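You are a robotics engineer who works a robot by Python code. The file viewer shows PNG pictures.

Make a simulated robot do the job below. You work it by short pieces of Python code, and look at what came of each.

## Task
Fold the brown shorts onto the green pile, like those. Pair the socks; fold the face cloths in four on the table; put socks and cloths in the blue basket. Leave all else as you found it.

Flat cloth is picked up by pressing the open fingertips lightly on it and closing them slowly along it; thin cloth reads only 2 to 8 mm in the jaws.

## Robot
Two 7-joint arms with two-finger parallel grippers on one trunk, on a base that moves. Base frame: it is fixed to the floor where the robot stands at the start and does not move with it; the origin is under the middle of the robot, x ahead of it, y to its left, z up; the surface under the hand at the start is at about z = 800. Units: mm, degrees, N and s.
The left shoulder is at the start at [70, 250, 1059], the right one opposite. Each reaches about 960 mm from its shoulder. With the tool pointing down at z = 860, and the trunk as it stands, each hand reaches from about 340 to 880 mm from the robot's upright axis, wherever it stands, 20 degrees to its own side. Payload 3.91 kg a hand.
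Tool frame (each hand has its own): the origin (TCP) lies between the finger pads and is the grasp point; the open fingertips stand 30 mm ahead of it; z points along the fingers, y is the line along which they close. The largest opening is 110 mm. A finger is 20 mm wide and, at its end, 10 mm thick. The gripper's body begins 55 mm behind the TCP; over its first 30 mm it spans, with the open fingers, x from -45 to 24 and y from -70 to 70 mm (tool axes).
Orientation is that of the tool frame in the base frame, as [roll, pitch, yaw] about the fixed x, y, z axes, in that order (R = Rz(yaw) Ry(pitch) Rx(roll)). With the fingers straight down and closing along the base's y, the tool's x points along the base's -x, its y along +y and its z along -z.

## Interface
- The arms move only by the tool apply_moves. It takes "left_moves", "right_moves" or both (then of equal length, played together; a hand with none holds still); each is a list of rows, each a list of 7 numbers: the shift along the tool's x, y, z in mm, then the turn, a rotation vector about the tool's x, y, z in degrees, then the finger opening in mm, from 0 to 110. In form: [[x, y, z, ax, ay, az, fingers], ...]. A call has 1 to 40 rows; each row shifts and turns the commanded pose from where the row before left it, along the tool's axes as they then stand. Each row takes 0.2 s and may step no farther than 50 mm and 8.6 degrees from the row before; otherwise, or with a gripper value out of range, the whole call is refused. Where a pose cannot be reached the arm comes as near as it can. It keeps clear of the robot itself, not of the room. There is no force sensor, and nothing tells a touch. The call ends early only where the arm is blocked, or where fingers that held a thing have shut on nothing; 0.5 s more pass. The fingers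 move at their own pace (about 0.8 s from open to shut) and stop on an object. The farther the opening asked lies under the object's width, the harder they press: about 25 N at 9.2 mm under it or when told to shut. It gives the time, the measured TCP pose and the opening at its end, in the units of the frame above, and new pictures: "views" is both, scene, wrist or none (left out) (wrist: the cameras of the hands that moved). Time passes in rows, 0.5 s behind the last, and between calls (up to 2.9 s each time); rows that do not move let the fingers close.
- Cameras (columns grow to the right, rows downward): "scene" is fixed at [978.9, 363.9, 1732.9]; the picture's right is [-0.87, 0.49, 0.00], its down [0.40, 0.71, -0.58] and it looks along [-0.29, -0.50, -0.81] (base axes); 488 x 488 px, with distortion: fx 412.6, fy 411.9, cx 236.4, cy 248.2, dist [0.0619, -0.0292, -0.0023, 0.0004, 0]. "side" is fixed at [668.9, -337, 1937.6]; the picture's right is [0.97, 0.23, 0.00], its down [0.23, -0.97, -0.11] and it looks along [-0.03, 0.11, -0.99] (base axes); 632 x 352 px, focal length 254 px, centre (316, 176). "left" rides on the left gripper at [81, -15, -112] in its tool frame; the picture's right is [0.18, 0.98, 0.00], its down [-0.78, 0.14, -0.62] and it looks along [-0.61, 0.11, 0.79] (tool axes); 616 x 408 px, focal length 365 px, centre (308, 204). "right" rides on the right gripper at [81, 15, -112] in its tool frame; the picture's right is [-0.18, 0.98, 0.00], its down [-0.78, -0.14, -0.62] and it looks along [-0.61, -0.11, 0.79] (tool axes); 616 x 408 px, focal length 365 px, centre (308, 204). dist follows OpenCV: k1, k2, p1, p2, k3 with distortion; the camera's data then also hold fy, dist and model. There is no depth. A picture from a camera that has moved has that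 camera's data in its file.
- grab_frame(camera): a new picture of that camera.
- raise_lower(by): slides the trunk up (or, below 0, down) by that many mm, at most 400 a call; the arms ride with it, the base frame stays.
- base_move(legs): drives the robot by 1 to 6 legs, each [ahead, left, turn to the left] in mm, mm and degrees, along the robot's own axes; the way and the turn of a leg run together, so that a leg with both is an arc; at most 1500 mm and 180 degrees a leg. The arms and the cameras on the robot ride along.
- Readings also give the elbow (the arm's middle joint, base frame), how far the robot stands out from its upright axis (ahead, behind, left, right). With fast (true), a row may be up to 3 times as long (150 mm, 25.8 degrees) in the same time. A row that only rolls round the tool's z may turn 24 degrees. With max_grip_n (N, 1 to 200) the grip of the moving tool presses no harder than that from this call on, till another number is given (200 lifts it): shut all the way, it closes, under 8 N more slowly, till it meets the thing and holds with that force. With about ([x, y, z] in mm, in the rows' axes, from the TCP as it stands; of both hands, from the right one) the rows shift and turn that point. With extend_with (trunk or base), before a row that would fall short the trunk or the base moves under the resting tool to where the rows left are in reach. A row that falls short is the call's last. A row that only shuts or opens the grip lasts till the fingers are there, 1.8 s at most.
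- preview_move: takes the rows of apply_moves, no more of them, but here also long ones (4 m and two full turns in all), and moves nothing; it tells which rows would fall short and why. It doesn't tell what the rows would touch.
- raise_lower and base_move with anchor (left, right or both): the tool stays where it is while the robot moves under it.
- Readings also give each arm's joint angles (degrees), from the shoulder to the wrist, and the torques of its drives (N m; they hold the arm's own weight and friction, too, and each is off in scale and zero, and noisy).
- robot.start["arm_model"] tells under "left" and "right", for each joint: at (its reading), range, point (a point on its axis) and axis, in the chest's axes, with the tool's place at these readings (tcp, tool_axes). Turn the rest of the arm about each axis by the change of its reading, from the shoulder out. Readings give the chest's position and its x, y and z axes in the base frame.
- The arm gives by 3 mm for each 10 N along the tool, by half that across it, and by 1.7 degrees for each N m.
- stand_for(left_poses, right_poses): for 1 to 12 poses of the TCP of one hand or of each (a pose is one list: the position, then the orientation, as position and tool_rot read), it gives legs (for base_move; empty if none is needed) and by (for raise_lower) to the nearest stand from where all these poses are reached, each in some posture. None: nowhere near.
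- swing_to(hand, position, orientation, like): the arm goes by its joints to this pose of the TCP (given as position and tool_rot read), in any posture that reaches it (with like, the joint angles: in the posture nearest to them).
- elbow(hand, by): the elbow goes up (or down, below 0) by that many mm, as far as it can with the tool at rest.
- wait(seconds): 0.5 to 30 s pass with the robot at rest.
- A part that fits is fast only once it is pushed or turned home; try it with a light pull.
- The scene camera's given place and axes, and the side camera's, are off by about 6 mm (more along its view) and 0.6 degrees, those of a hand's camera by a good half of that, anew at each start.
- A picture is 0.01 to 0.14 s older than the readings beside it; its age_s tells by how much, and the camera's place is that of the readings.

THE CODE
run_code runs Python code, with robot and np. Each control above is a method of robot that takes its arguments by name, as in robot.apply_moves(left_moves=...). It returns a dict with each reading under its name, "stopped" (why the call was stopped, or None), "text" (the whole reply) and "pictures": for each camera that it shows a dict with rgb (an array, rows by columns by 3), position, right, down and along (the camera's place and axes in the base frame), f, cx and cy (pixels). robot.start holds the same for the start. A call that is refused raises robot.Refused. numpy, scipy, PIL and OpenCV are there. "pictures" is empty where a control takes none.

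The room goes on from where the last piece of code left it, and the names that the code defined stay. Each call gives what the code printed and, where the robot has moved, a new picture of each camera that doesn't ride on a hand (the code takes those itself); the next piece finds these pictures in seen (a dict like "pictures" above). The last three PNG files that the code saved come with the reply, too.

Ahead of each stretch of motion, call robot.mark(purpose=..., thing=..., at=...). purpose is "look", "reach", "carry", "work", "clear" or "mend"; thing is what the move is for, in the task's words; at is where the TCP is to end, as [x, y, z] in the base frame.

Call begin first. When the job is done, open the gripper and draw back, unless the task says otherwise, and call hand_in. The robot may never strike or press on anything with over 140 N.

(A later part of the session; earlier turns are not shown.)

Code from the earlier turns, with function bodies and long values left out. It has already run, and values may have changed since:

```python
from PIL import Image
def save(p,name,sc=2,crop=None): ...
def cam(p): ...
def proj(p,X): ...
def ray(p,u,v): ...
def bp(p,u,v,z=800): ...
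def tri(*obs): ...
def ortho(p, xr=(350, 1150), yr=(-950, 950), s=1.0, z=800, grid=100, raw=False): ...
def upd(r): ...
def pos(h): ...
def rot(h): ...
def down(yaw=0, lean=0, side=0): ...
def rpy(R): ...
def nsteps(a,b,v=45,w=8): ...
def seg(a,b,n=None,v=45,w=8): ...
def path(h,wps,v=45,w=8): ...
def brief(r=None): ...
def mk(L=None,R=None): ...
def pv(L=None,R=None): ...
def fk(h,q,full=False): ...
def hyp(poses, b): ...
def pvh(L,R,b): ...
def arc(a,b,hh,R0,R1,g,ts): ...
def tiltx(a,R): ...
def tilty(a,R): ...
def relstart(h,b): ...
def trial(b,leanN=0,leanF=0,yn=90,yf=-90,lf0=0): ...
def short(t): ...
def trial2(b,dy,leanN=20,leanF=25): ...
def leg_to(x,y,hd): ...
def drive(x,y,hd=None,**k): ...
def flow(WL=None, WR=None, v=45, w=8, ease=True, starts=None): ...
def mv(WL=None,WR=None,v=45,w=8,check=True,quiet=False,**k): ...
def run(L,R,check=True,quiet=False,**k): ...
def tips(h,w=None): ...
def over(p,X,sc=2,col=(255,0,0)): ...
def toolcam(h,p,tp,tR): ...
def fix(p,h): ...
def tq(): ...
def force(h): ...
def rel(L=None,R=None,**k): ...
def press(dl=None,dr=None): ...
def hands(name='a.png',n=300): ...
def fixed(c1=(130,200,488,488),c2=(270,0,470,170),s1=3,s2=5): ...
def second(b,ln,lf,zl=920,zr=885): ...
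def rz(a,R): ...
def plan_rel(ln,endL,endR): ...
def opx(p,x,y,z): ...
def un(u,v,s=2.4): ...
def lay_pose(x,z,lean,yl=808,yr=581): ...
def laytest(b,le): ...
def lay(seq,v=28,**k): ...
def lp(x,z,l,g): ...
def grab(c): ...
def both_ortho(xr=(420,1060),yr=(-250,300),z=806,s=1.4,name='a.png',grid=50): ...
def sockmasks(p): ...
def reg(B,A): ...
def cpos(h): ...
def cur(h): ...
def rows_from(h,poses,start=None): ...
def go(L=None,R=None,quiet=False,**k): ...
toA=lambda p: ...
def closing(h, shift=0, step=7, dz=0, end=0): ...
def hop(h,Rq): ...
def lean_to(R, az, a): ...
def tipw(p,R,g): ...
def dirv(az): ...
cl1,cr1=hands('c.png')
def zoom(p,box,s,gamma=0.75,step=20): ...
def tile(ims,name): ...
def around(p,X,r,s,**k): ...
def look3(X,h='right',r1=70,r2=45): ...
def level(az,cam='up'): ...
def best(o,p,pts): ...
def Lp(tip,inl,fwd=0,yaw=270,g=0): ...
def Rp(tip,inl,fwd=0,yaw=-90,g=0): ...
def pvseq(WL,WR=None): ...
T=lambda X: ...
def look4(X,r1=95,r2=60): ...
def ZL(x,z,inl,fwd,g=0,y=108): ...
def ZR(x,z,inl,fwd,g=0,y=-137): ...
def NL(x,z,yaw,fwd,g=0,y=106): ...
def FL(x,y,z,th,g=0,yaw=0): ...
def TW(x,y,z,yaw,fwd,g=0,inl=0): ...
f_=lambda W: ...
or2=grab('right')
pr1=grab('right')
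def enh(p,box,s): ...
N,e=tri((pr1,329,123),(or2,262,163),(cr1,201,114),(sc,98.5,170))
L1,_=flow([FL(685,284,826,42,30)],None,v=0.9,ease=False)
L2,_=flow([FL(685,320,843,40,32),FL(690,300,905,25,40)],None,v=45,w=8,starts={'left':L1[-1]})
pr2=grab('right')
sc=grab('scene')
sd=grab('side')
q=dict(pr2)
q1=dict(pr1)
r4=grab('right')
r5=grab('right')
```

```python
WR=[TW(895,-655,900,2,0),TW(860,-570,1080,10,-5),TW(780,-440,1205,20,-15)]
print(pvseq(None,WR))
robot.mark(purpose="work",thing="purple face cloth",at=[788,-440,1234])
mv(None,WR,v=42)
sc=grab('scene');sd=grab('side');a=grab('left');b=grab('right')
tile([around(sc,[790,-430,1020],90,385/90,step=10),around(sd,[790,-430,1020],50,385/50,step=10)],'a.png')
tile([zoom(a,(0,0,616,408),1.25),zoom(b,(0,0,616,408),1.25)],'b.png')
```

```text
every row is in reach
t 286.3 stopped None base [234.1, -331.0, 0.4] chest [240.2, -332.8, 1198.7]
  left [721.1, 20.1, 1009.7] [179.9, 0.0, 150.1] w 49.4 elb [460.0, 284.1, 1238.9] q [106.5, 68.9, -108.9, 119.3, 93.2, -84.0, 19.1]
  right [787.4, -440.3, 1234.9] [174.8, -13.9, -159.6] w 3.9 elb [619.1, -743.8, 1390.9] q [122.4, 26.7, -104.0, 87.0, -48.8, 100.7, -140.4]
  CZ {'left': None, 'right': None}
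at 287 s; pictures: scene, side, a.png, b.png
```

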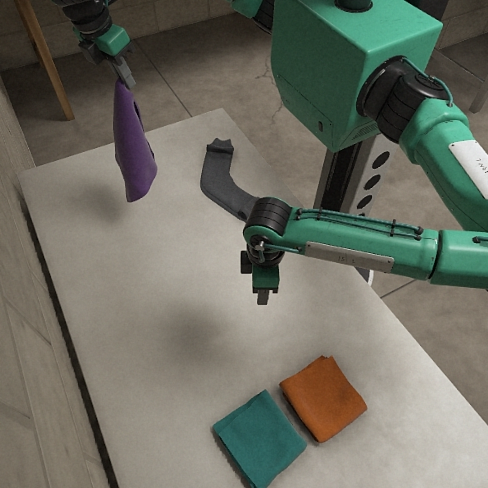

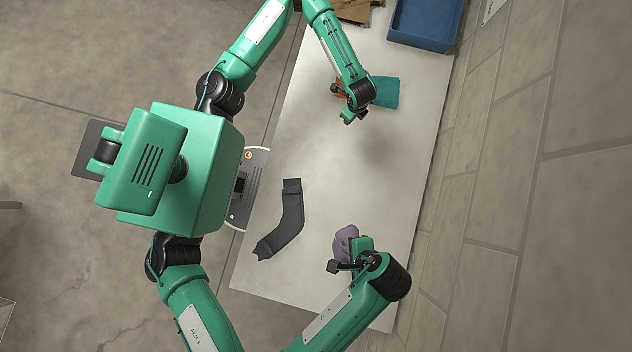

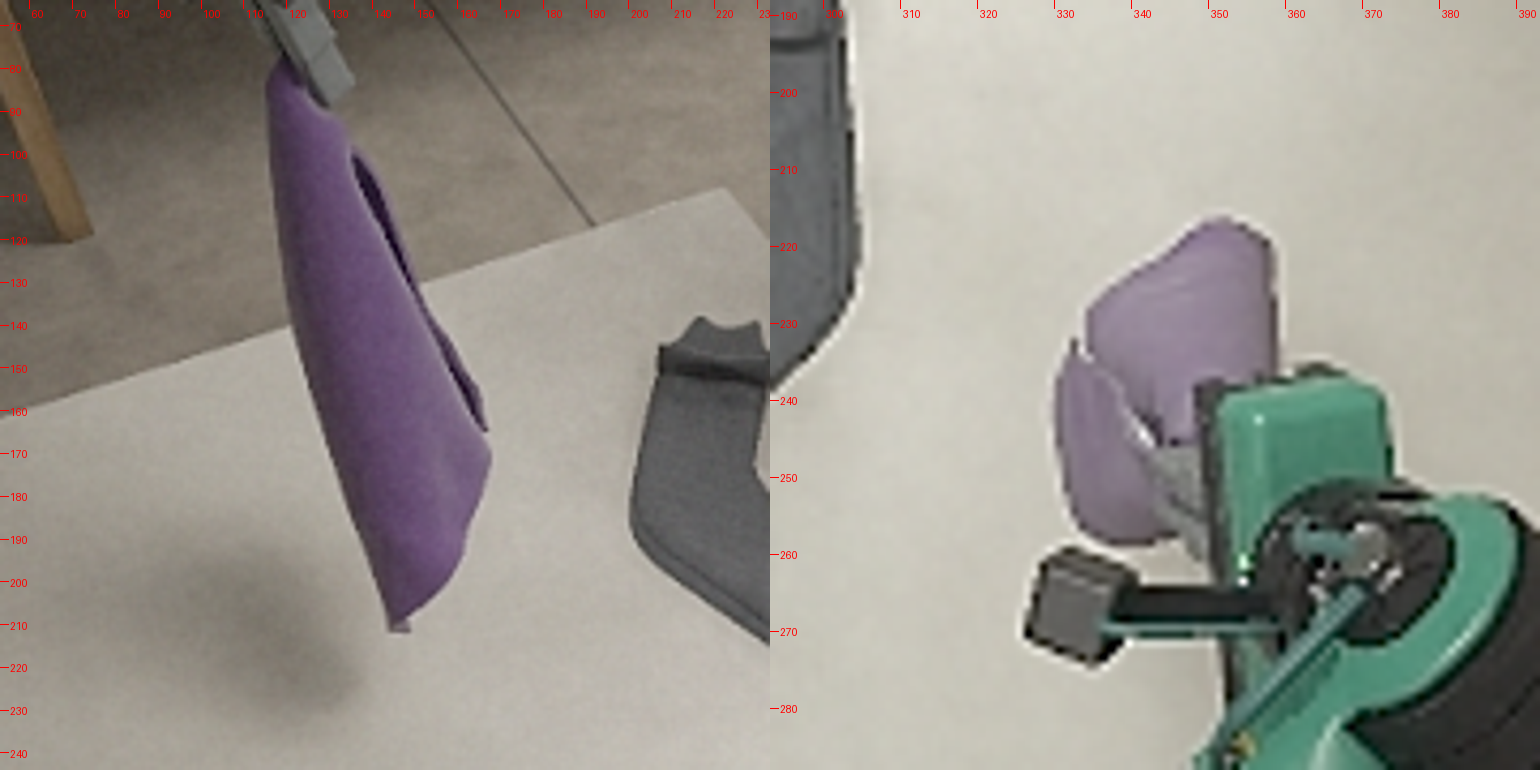

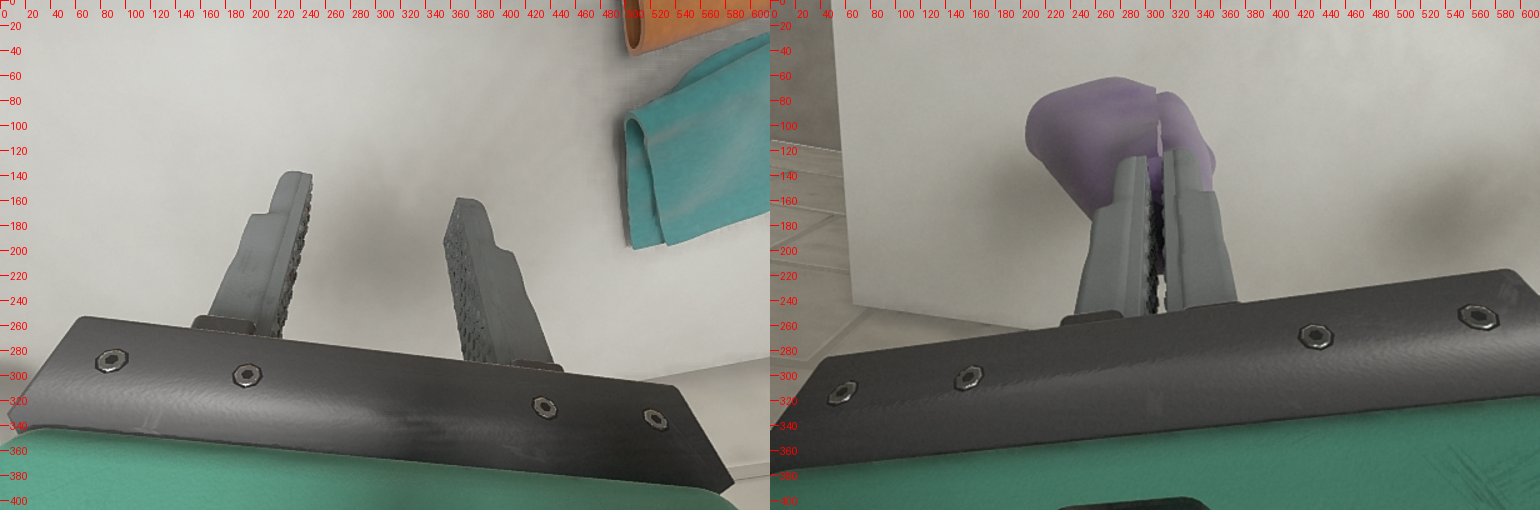

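```python
def AZ(tip,az,lean,g,cam_up=False):
    # fingers lean by 'lean' from straight down toward azimuth az; camera below (or above)
    R0=rz(az,tilty(lean,down(180 if cam_up else 0)))
    return tipw(tip,R0,g)
t=AZ([0,0,0],-70,65,0); print(t[1].as_matrix().round(2))
WL=[AZ([700,-60,985],-55,35,45),AZ([700,-215,950],-72,68,45)]
WR=[AZ([775,-435,1205],150,35,0,True),AZ([770,-430,1205],100,65,0,True)]
print(WR[0][1].as_matrix().round(2),rot('right').as_matrix().round(2))
print(pvseq(WL,WR))
```

```text
[[-0.14  0.94  0.31]
 [ 0.4   0.34 -0.85]
 [-0.91  0.   -0.42]]
[[-0.71  0.5  -0.5 ]
 [ 0.41  0.87  0.29]
 [ 0.57 -0.   -0.82]] [[-0.91 -0.33 -0.26]
 [-0.34  0.94  0.  ]
 [ 0.24  0.09 -0.97]]
every row is in reach
at 290 s; pictures: scene, side
```

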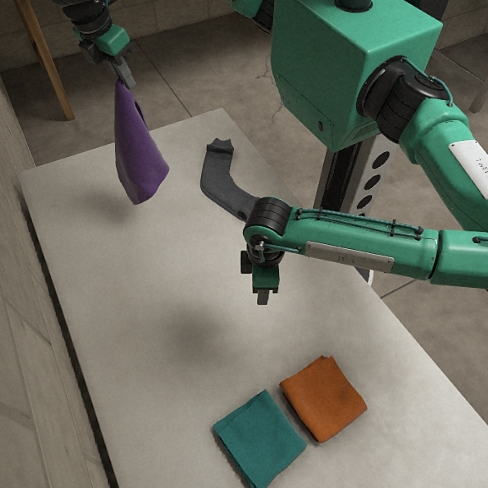

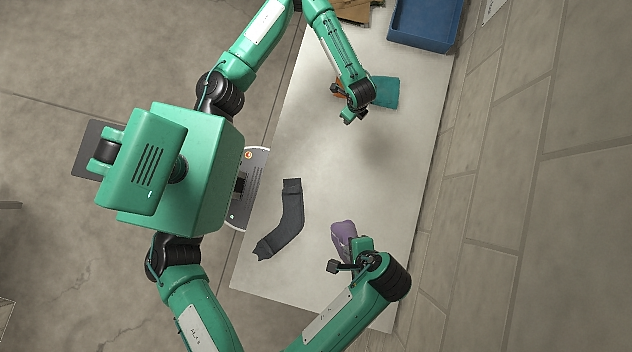

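```python
robot.mark(purpose="reach",thing="purple face cloth",at=[692,-190,960])
mv(WL,WR,v=35,w=7)
upd(robot.wait(seconds=3))
fr=[]
for i in range(3):
    fr.append((grab('scene'),grab('side'),grab('left')))
tile([around(f[0],[770,-420,1020],80,250/80,step=20) for f in fr],'a.png')
tile([enh(f[2],(120,0,500,300),1.35) for f in fr],'b.png')
tile([around(f[1],[770,-420,1020],40,250/40,step=10) for f in fr],'c.png')
```

```text
t 293.6 stopped None base [234.1, -331.0, 0.4] chest [239.7, -333.6, 1199.3]
  left [691.6, -188.8, 961.8] [-179.5, 68.3, 108.9] w 45.4 elb [452.0, 284.0, 1141.0] q [69.4, 69.1, -97.1, 128.2, 120.9, -10.6, -56.5]
  right [774.9, -457.1, 1217.5] [179.9, -65.0, 100.2] w 3.4 elb [539.1, -888.0, 1317.1] q [118.7, 52.5, -112.9, 104.0, -11.8, 54.5, -75.8]
  CZ {'left': None, 'right': None}
at 297 s; pictures: scene, side, a.png, b.png, c.png
```

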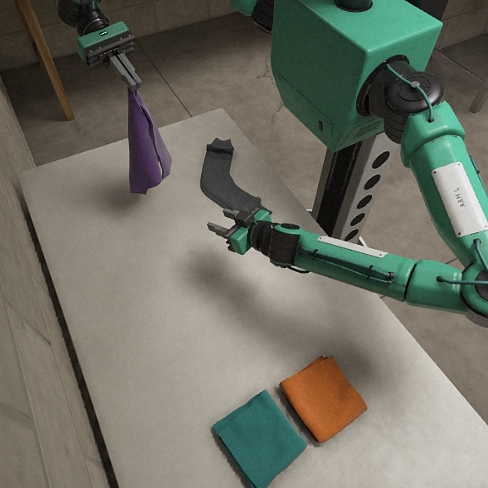

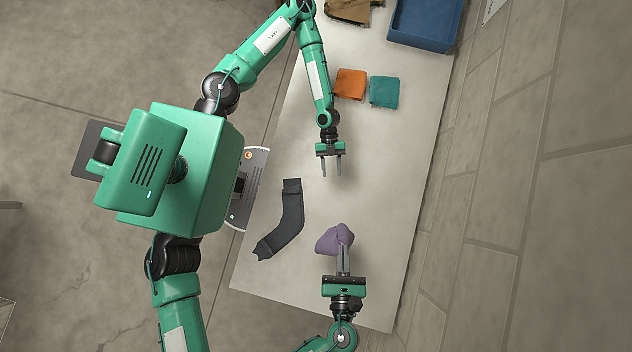

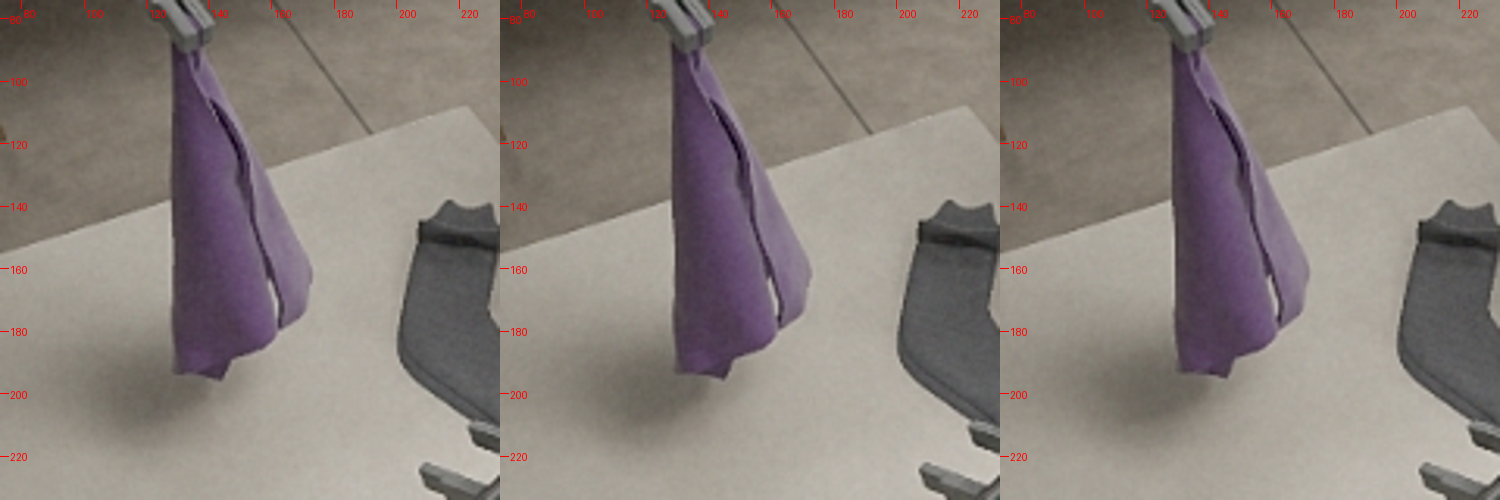

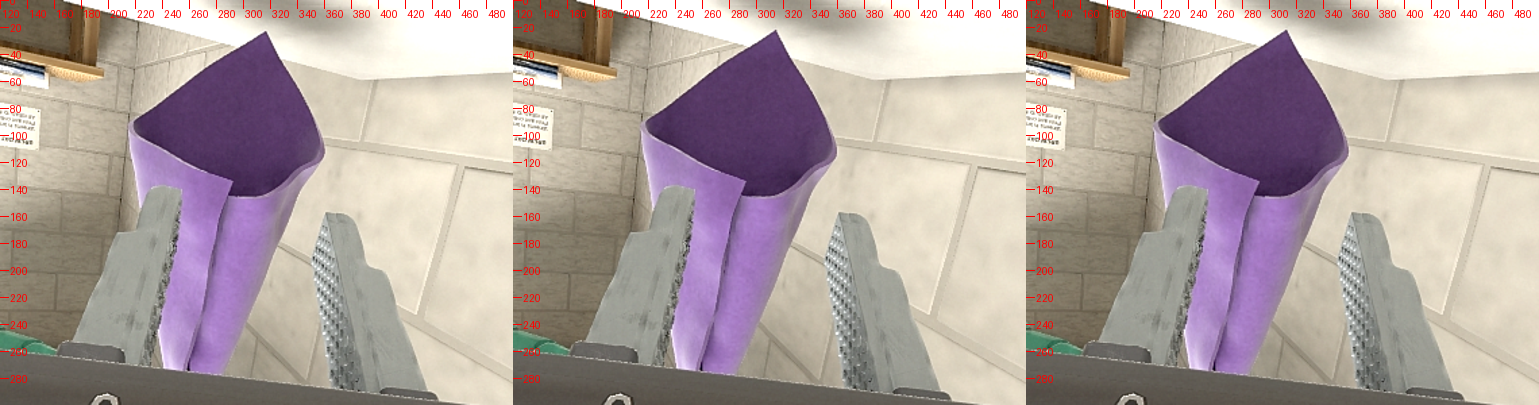

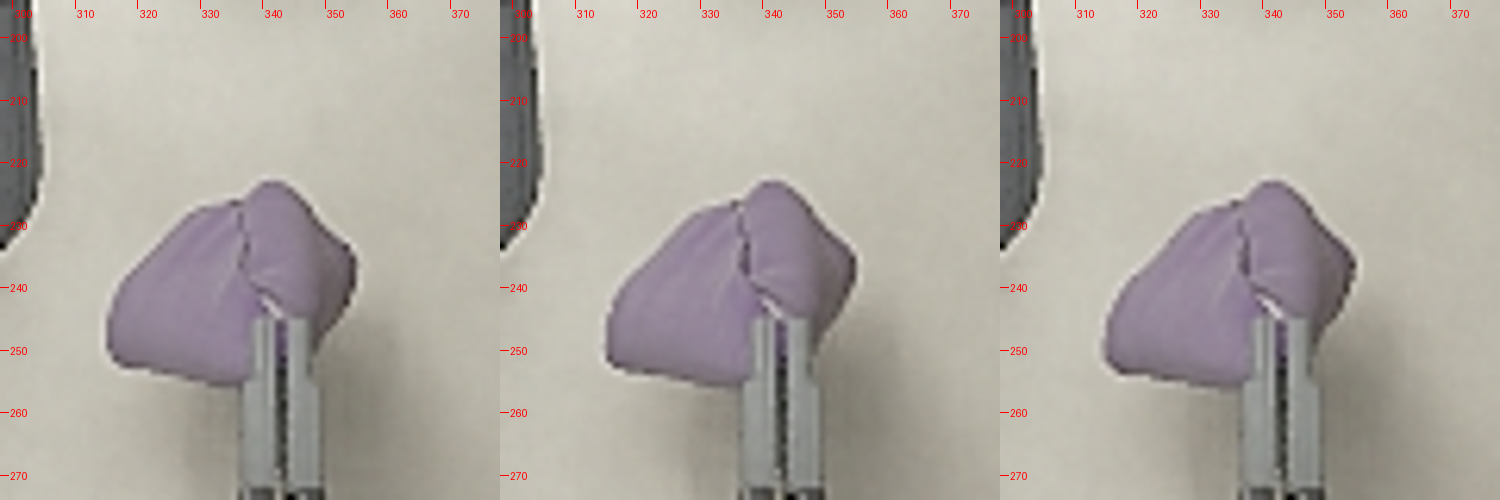

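```python
f=fr[-1]
print(tri((f[2],293,133),(f[0],162.5,178.5),(f[1],336.5,226)))
print('bottom',tri((f[2],313,22),(f[0],145,194.5)))
WR=[AZ([772,-425,1205],135,42,0,True),AZ([775,-420,1205],160,22,0,True)]
WL=[AZ([700,-225,948],-76,68,45),AZ([712,-255,945],-82,68,45)]
print(pvseq(WL,WR))
mv(WL,WR,v=30,w=5)
upd(robot.wait(seconds=4))
fr=[]
for i in range(3):
    fr.append((grab('scene'),grab('side'),grab('left')))
tile([around(f[0],[770,-420,1020],80,250/80,step=20) for f in fr],'a.png')
tile([enh(f[2],(120,0,500,300),1.35) for f in fr],'b.png')
tile([around(f[1],[770,-420,1020],40,250/40,step=10) for f in fr],'c.png')
```

```text
(array([ 762.14584495, -398.56285824,  954.2667133 ]), [3.5, 2.4, 1.8])
bottom (array([ 798.08041358, -485.43587492,  836.01117181]), [4.4, 4.4])
every row is in reach
t 301.5 stopped None base [234.1, -331.0, 0.4] chest [240.2, -333.0, 1198.7]
  left [708.1, -227.5, 956.6] [-179.9, 67.9, 97.9] w 45.4 elb [496.9, 257.1, 1115.2] q [66.6, 60.9, -90.9, 121.3, 128.1, -21.3, -65.3]
  right [785.4, -423.6, 1232.2] [179.8, -22.0, 160.1] w 3.4 elb [615.1, -737.8, 1404.0] q [124.7, 25.6, -110.3, 85.0, -37.9, 95.3, -105.3]
  CZ {'left': None, 'right': None}
at 306 s; pictures: scene, side, a.png, b.png, c.png
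```

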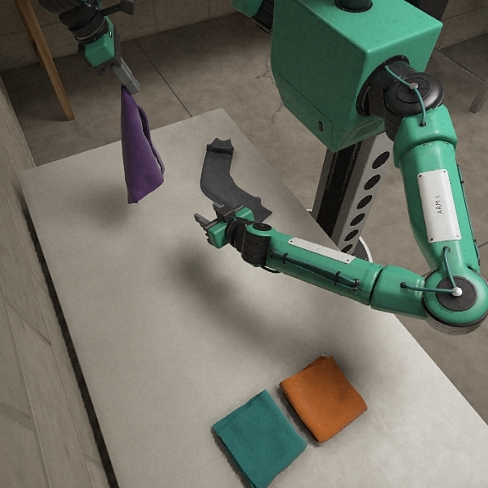

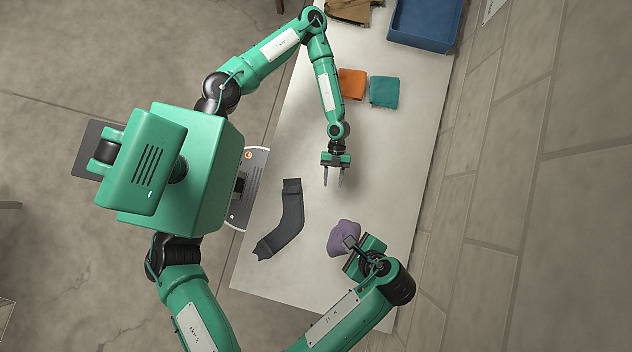

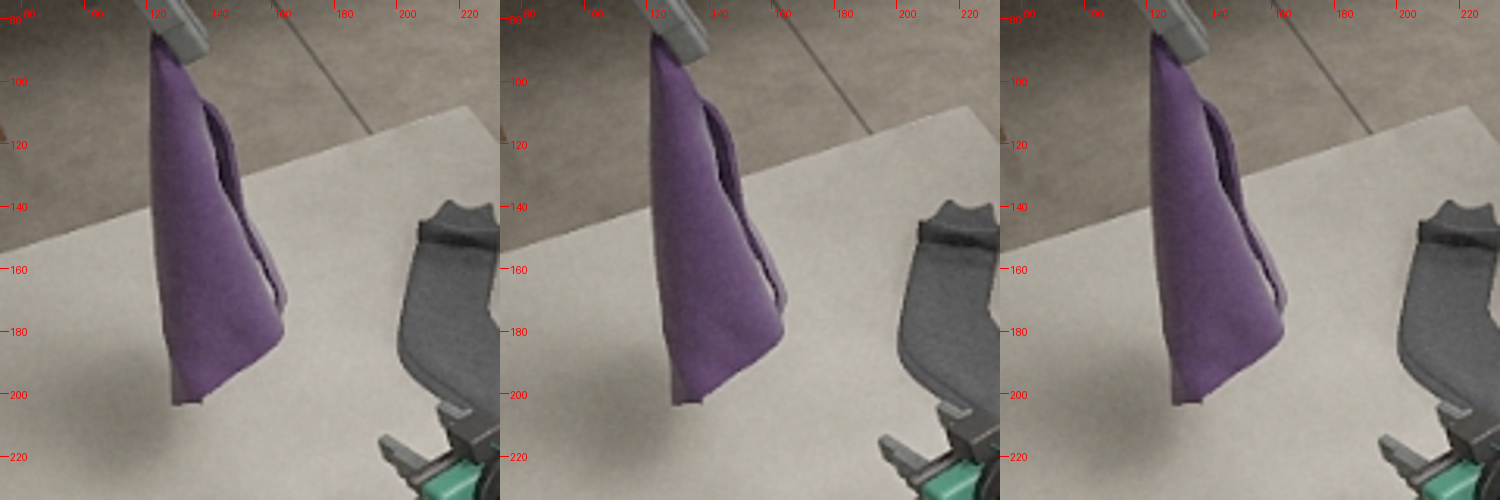

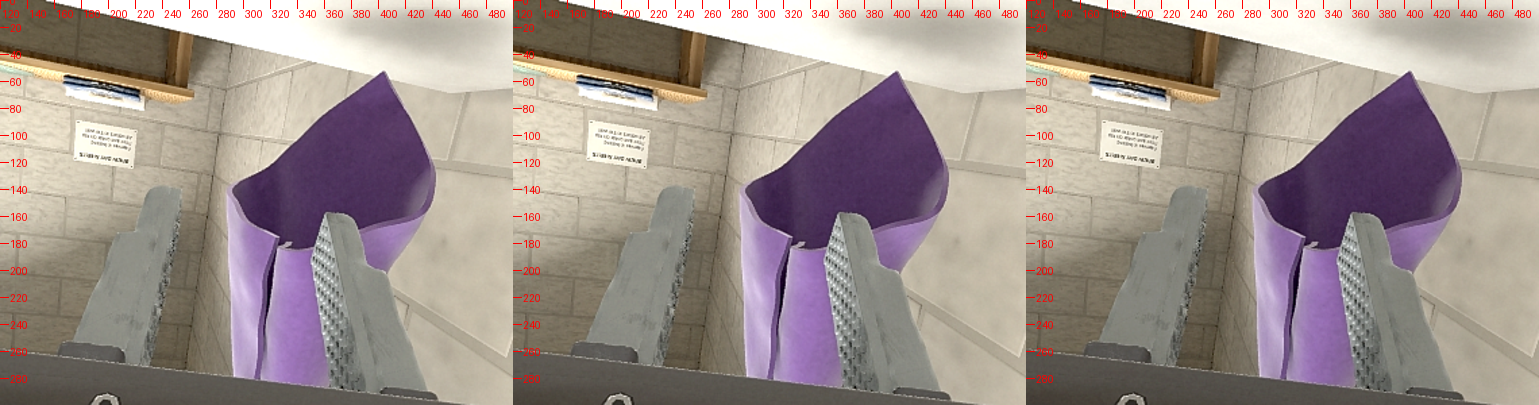

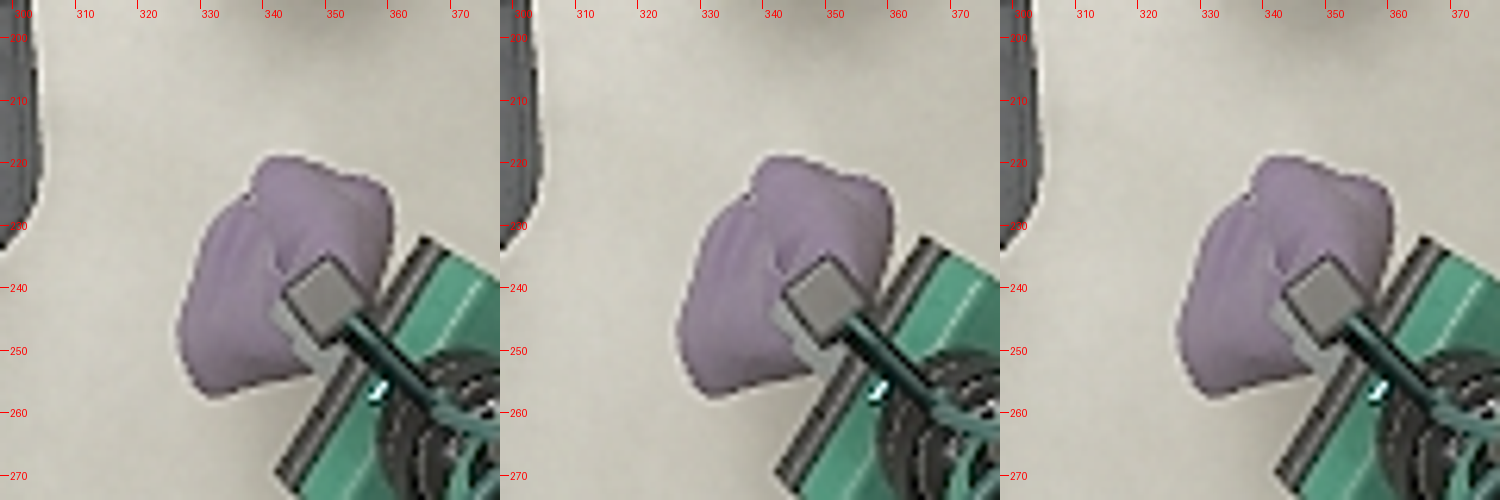

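```python
f=fr[-1]
enh(f[2],(260,100,460,260),6).save('a.png')
tile([enh(f[1],(322,214,364,262),16),enh(f[0],(135,140,177,200),13)],'b.png')
print(tri((f[2],326,175),(f[1],337.3,225)), proj(f[0],tri((f[2],326,175),(f[1],337.3,225))[0]))
```

```text
(array([ 761.25842466, -392.03302734,  974.78158324]), [1.9, 1.9]) [[163.58422123 173.84719984]]
at 306 s; pictures: a.png, b.png
```

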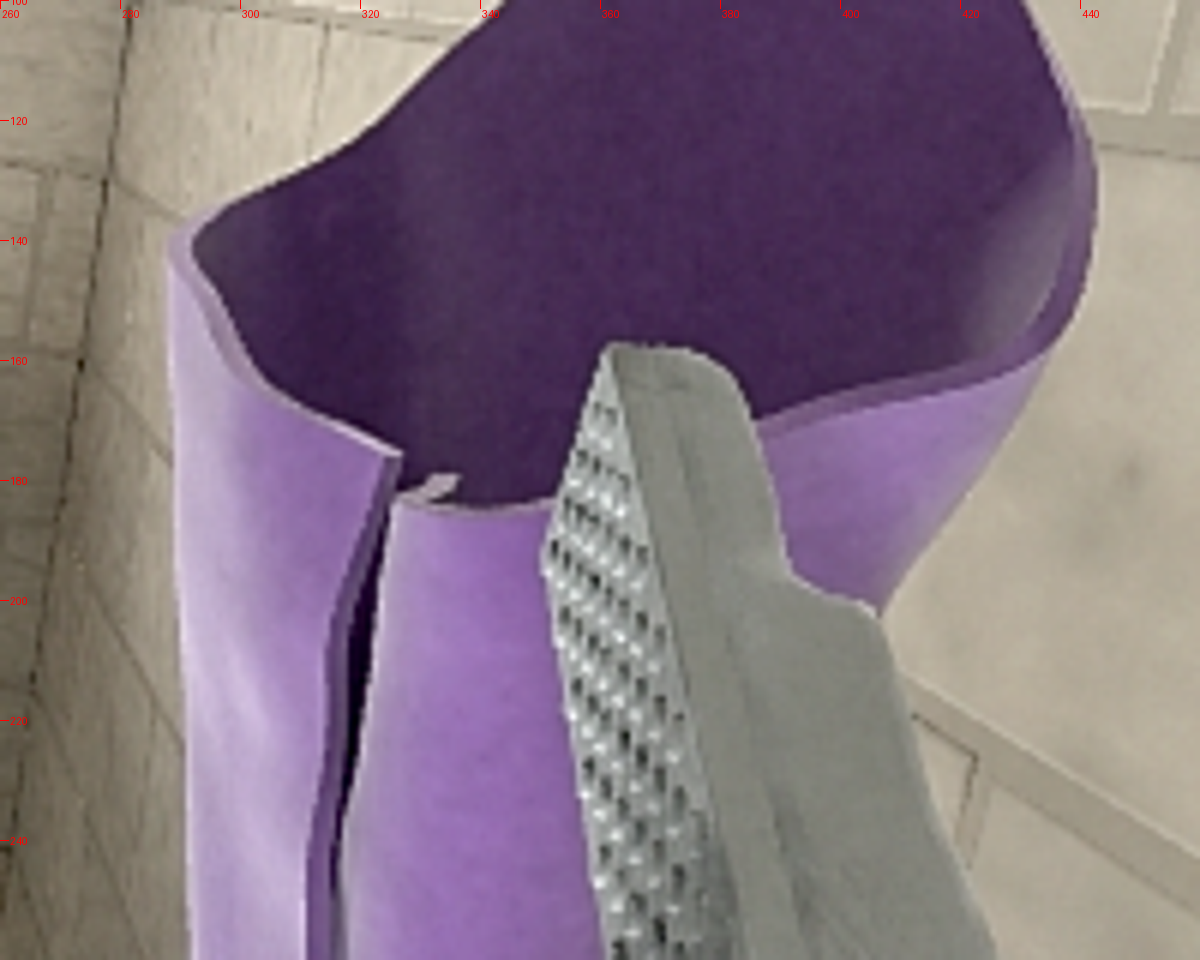

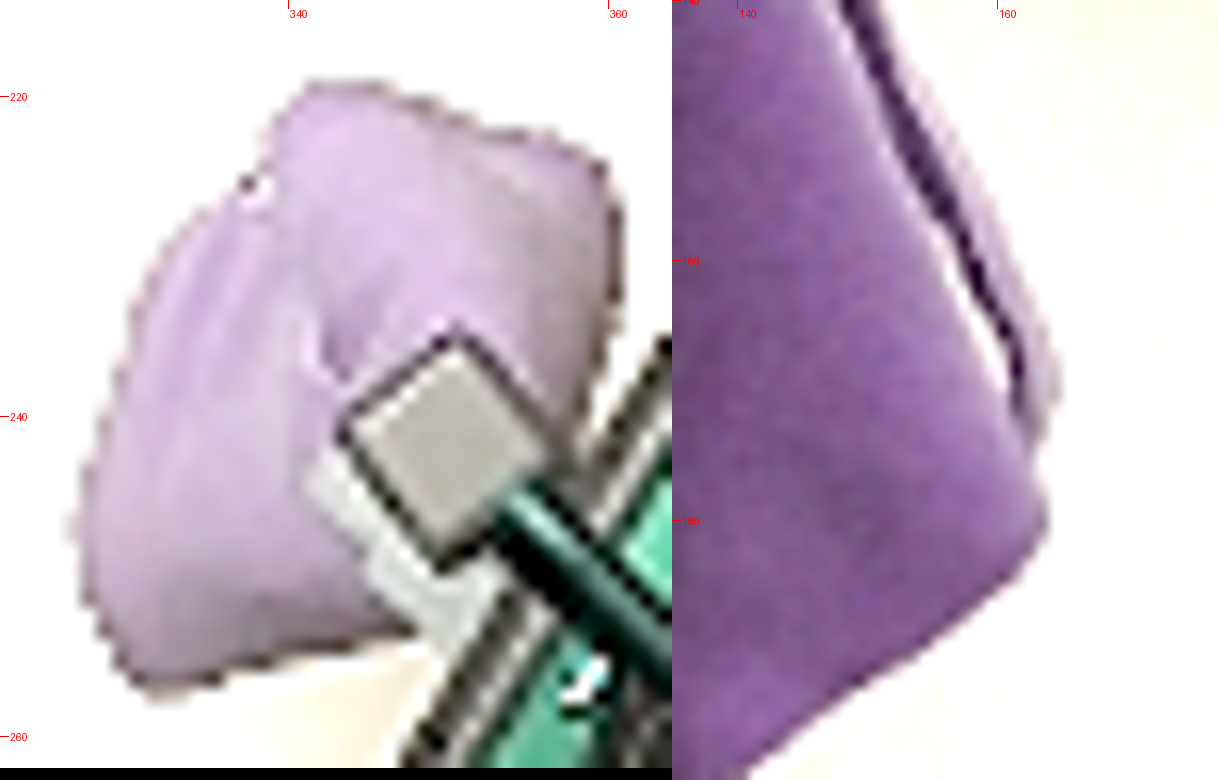

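```python
print('A bend',tri((f[2],442,133),(f[1],360,228)))
print('A bulge',tri((f[2],345,184),(f[1],342,219)))
print('B bend',tri((f[2],290,140),(f[1],329,254)))
print('D',tri((f[2],405,53),(f[0],137,203)))
c=np.array([760,-392,972+200.])
def fromb(c,az,el,back,g,e=9,depth=30,side=0):
    t,R,_=AZ([0,0,0],az,90+el,0); d=R.apply([0,0,1]); u=-R.apply([1,0,0])
    e0=c+e*np.array([-0.5,-0.87,0])+[0,0,-2]
    return tipw(e0-10*u+(depth-back)*d+R.apply([0,side,0]),R,g)
for az in (-95,-105):
  W=[AZ([712,-255,1145],-82,68,45),AZ([735,-300,1135],-88,100,40),fromb(c,az,42,60,30),fromb(c,az,42,0,30)]
  print(az,W[-1][0],short(pvh(f_(W),None,(234.1,-331,0.4,1398.7))['text']))
```

```text
A bend (array([ 854.65438208, -385.81814887,  924.70077271]), [1.9, 1.9])
A bulge (array([ 772.0209681 , -367.13283529,  975.56316081]), [3.1, 3.1])
B bend (array([ 751.03866016, -503.53023696,  962.16381405]), [7.3, 7.3])
D (array([ 834.2225078 , -446.93254717,  856.20503305]), [4.0, 4.0])
-95 [ 754.91681425 -406.49584362 1162.56855175] every row is in reach
-105 [ 753.76816255 -406.29330534 1162.56855175] every row is in reach
at 306 s; pictures: scene, side
```

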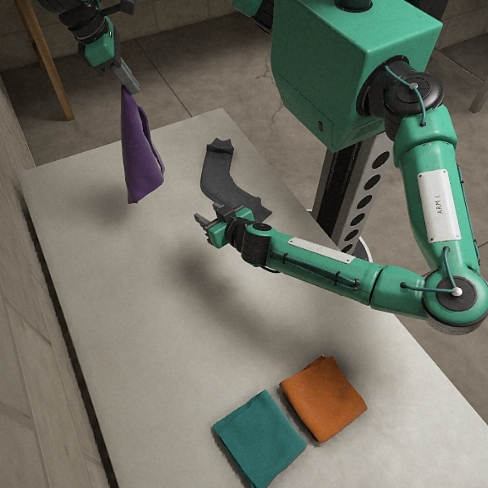

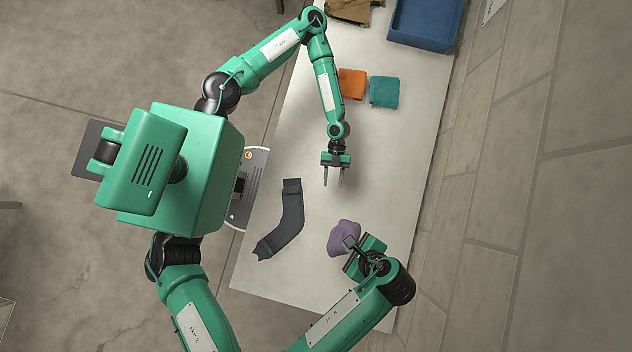

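```python
robot.mark(purpose="reach",thing="purple face cloth",at=[757,-360,1090])
upd(robot.raise_lower(by=160)); brief()
c=np.array([760,-392,972+pos('right')[2]-1232.2])
W=[AZ([730,-300,1098],-86,100,38),fromb(c,-92,38,62,30)]
L,_=flow(W,None,v=30,w=6); pv(L,None)
```

```text
t 308.1 stopped None base [234.1, -331.0, 0.4] chest [241.0, -332.9, 1359.3]
  left [708.9, -227.2, 1115.2] [-179.8, 67.9, 98.0] w 45.4 elb [498.0, 257.1, 1274.9] q [66.7, 60.8, -91.3, 121.2, 128.5, -21.1, -65.8]
  right [785.9, -422.6, 1391.5] [179.8, -22.1, 160.0] w 3.4 elb [613.9, -737.0, 1565.9] q [125.1, 25.5, -111.0, 85.1, -37.4, 94.8, -105.5]
every row is in reach
at 308 s; pictures: scene, side
```

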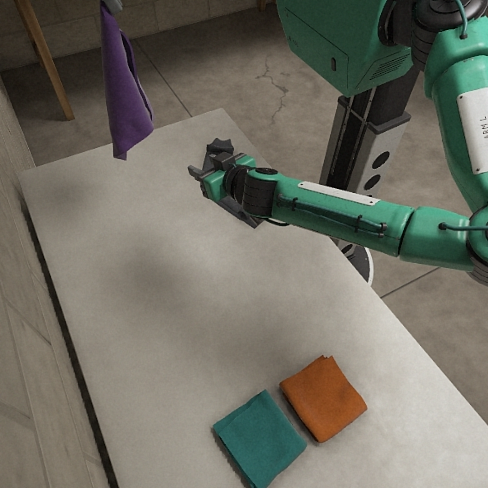

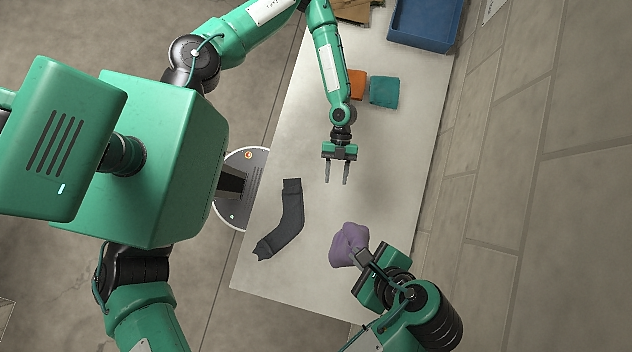

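```python
g0=grab('left')
run(L,None)
upd(robot.wait(seconds=1.5))
fr=[(grab('scene'),grab('side'),grab('left')) for i in range(2)]
tile([enh(f[2],(130,0,490,280),2.1) for f in fr],'b.png')
f=fr[-1]
tile([enh(f[0],(105,80,205,180),7.7),enh(f[1],(315,200,385,270),11)],'a.png')
```

```text
t 312.4 stopped None base [234.1, -331.0, 0.4] chest [240.7, -334.5, 1358.9]
  left [756.2, -357.7, 1083.9] [0.1, 52.3, -91.7] w 29.4 elb [424.9, -43.0, 980.0] q [15.2, 7.2, -29.1, 81.5, 143.5, -69.4, -105.1]
  right [785.3, -424.5, 1391.7] [179.8, -22.1, 160.0] w 3.4 elb [613.9, -737.0, 1565.9] q [125.2, 25.5, -111.0, 85.1, -37.3, 94.9, -105.5]
  CZ {'left': None, 'right': None}
at 314 s; pictures: scene, side, b.png, a.png
```

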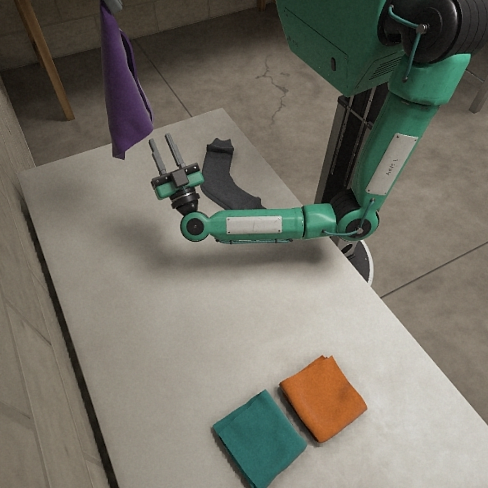

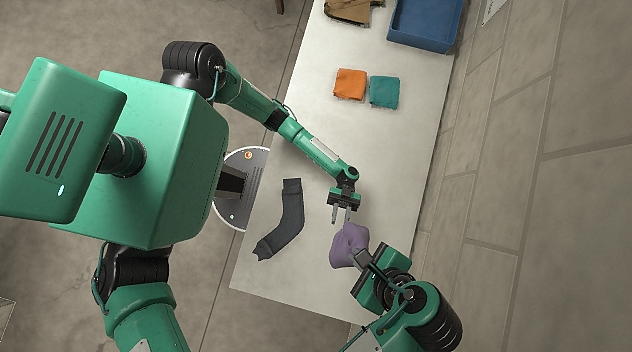

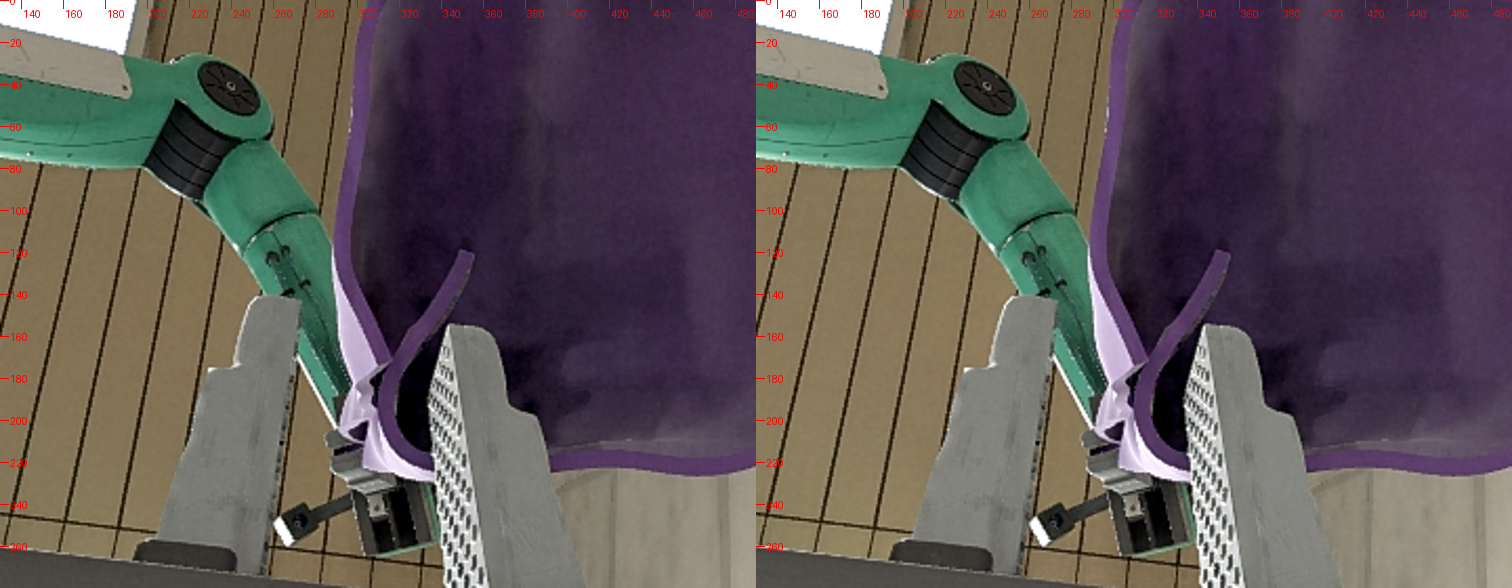

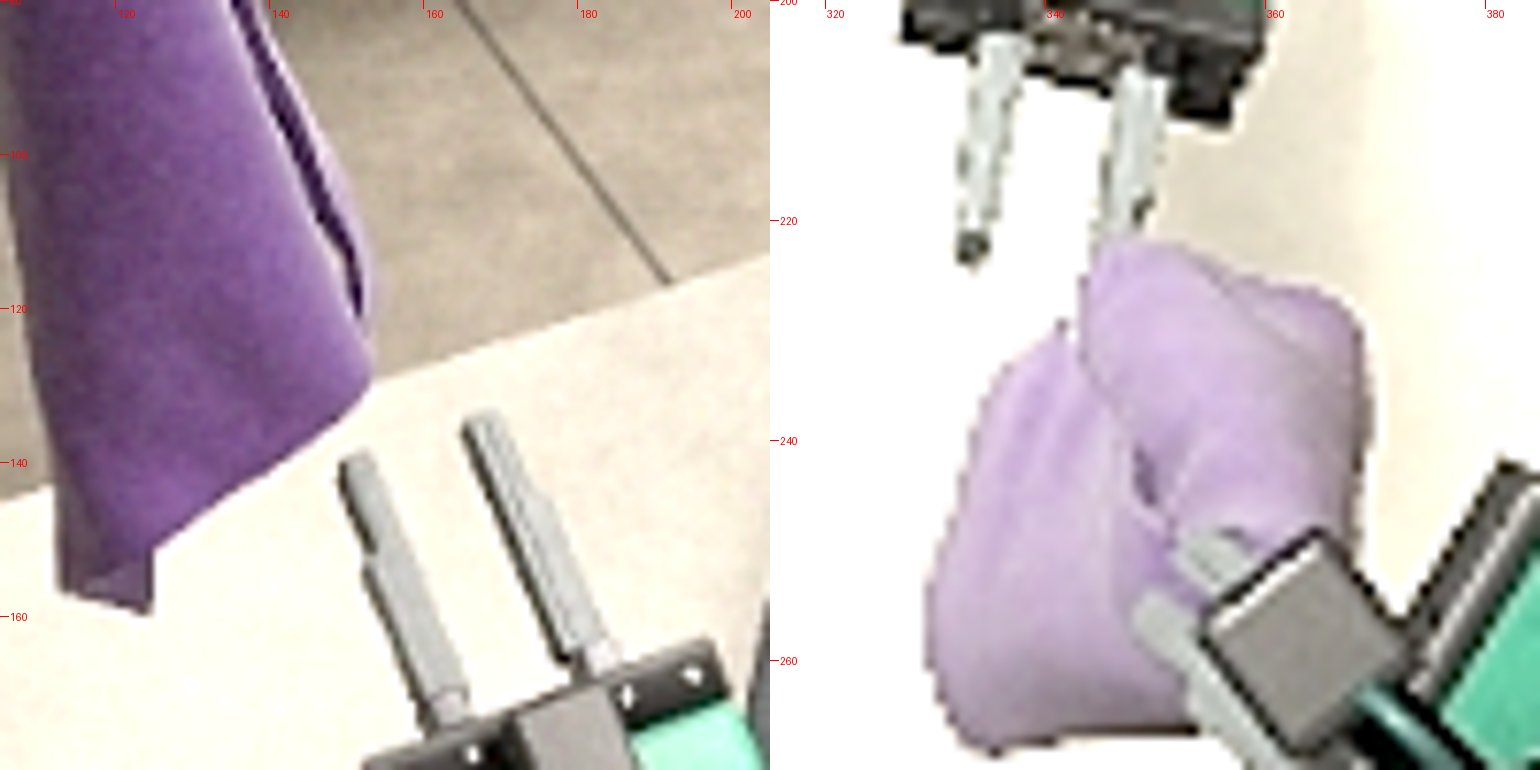

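```python
g1=fr[-1][2]
enh(g0,(280,140,380,210),8).save('a.png')
cB,e=tri((g0,326,175.5),(g1,313,172)); print('B',cB,e)
cA,e=tri((g0,336,179),(g1,352,120)); print('A',cA,e)
zb=cB[2]
for uv in ((303,150),(294,125),(293,100),(297,70),(300,30)): print('B hem',bp(g1,*uv,zb-1).round(0),bp(g1,*uv,zb-8).round(0))
for uv in ((322,216),(313,190),(318,170),(330,150),(345,130)): print('A hem',bp(g1,*uv,cA[2]).round(0))
Image.fromarray(ortho(g1,(720,800),(-450,-360),9,zb-2,10)).save('b.png')
```

```text
B [ 759.80941776 -391.56653191 1133.95302198] [0.1, 0.1]
A [ 780.70919598 -431.42628072 1143.68085166] [1.4, 1.4]
B hem [ 753. -403. 1133.] [ 752. -400. 1126.]
B hem [ 746. -416. 1133.] [ 745. -413. 1126.]
B hem [ 743. -431. 1133.] [ 743. -427. 1126.]
B hem [ 742. -450. 1133.] [ 742. -445. 1126.]
B hem [ 740. -477. 1133.] [ 740. -471. 1126.]
A hem [ 769. -371. 1144.]
A hem [ 762. -385. 1144.]
A hem [ 763. -397. 1144.]
A hem [ 769. -410. 1144.]
A hem [ 776. -425. 1144.]
at 314 s; pictures: a.png, b.png
```

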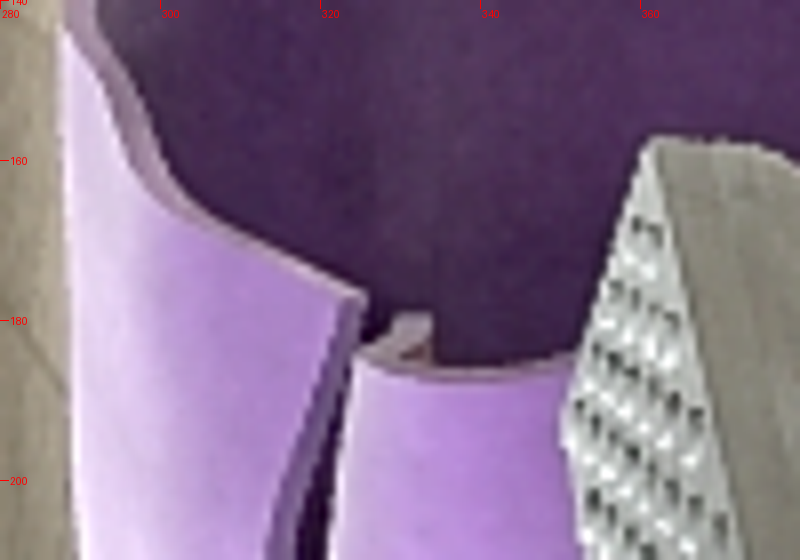

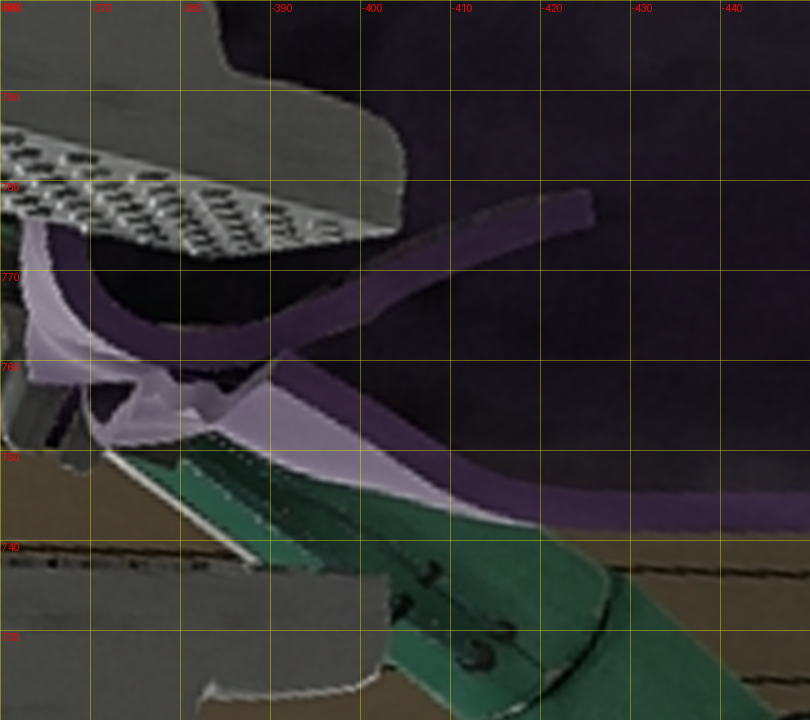

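```python
Rg=AZ([0,0,0],-96,128,0)[1]; d=Rg.apply([0,0,1]); T=np.array([745,-433,1145.])
robot.mark(purpose="reach",thing="purple face cloth",at=list(T-30*d))
mv([tipw(T-42*d,Rg,24),tipw(T,Rg,24)],None,v=14)
g2=grab('left'); sc=grab('scene')
tile([enh(g2,(200,60,420,280),3.5),enh(sc,(105,80,205,180),7.7)],'a.png')
```

```text
t 315.6 stopped None base [234.1, -331.0, 0.4] chest [240.8, -334.6, 1359.0]
  left [747.6, -409.6, 1127.1] [0.2, 51.7, -96.1] w 24.4 elb [445.1, -68.1, 985.2] q [18.2, 3.6, -32.9, 83.8, 141.8, -65.5, -101.1]
  right [785.3, -424.6, 1391.7] [179.8, -22.1, 160.0] w 3.4 elb [613.9, -737.0, 1565.9] q [125.2, 25.5, -111.0, 85.1, -37.3, 94.8, -105.5]
  CZ {'left': None, 'right': None}
at 316 s; pictures: scene, side, a.png
```

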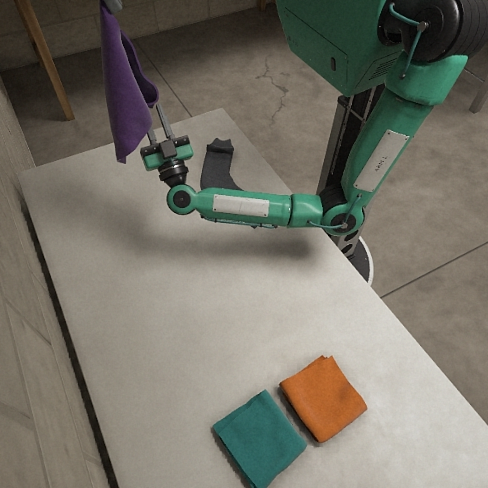

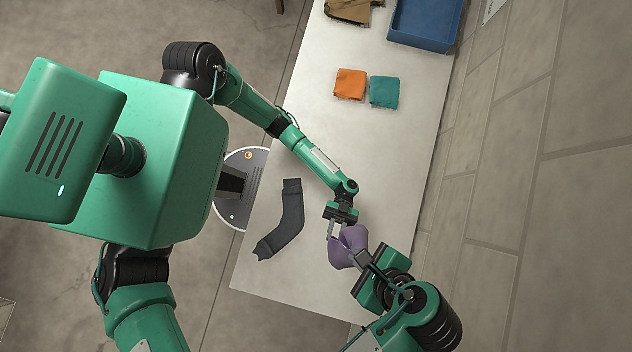

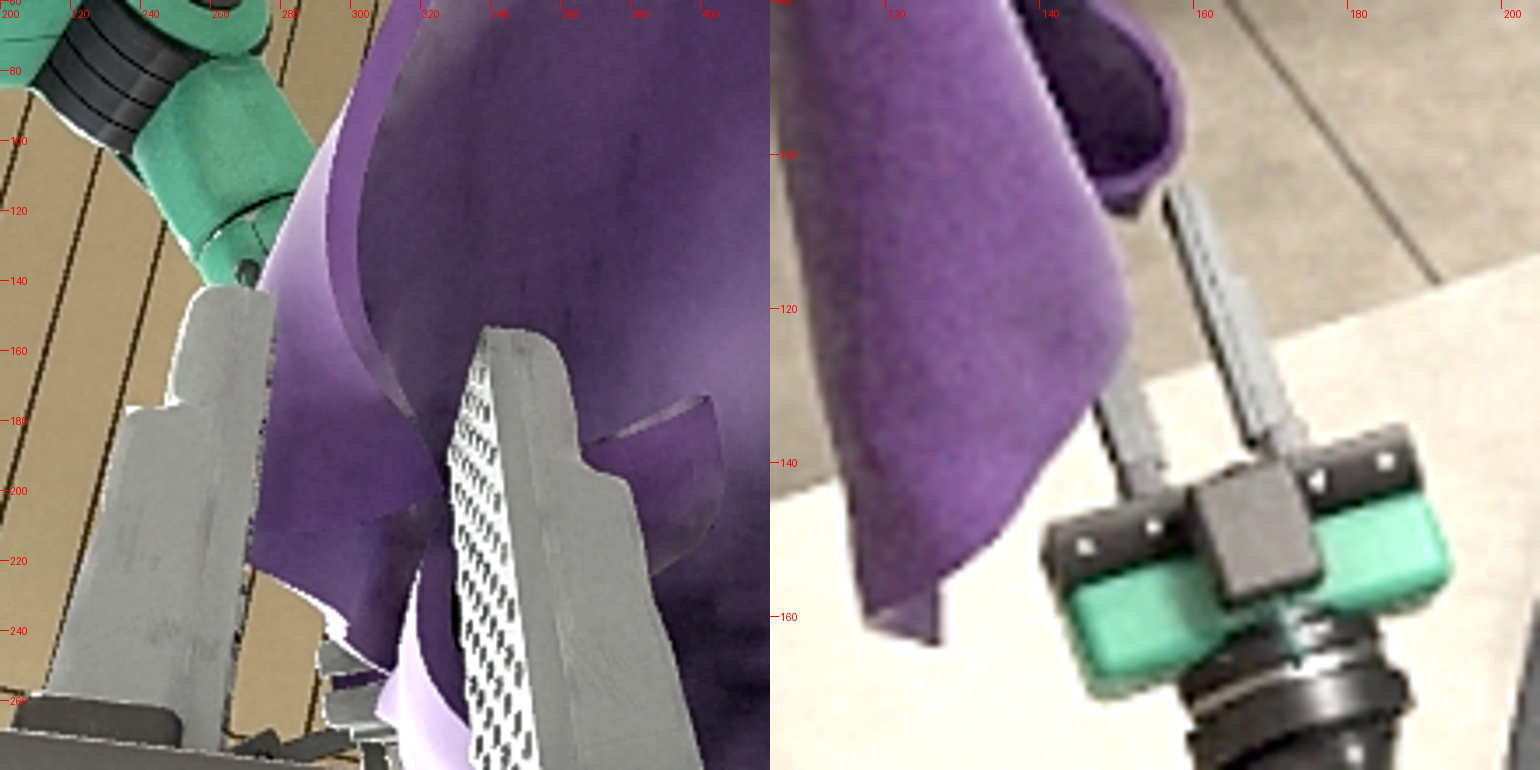

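```python
g2=grab('left'); sc=grab('scene'); sd=grab('side')
q=dict(g2); q['rgb']=np.clip((g2['rgb'].astype(float)-5)*3,0,255).astype(np.uint8)
zoom(q,(240,100,420,280),5.5).save('a.png')
tile([enh(sc,(125,60,185,140),10),enh(sd,(320,210,370,260),16)],'b.png')
```

```text
at 318 s; pictures: a.png, b.png
```

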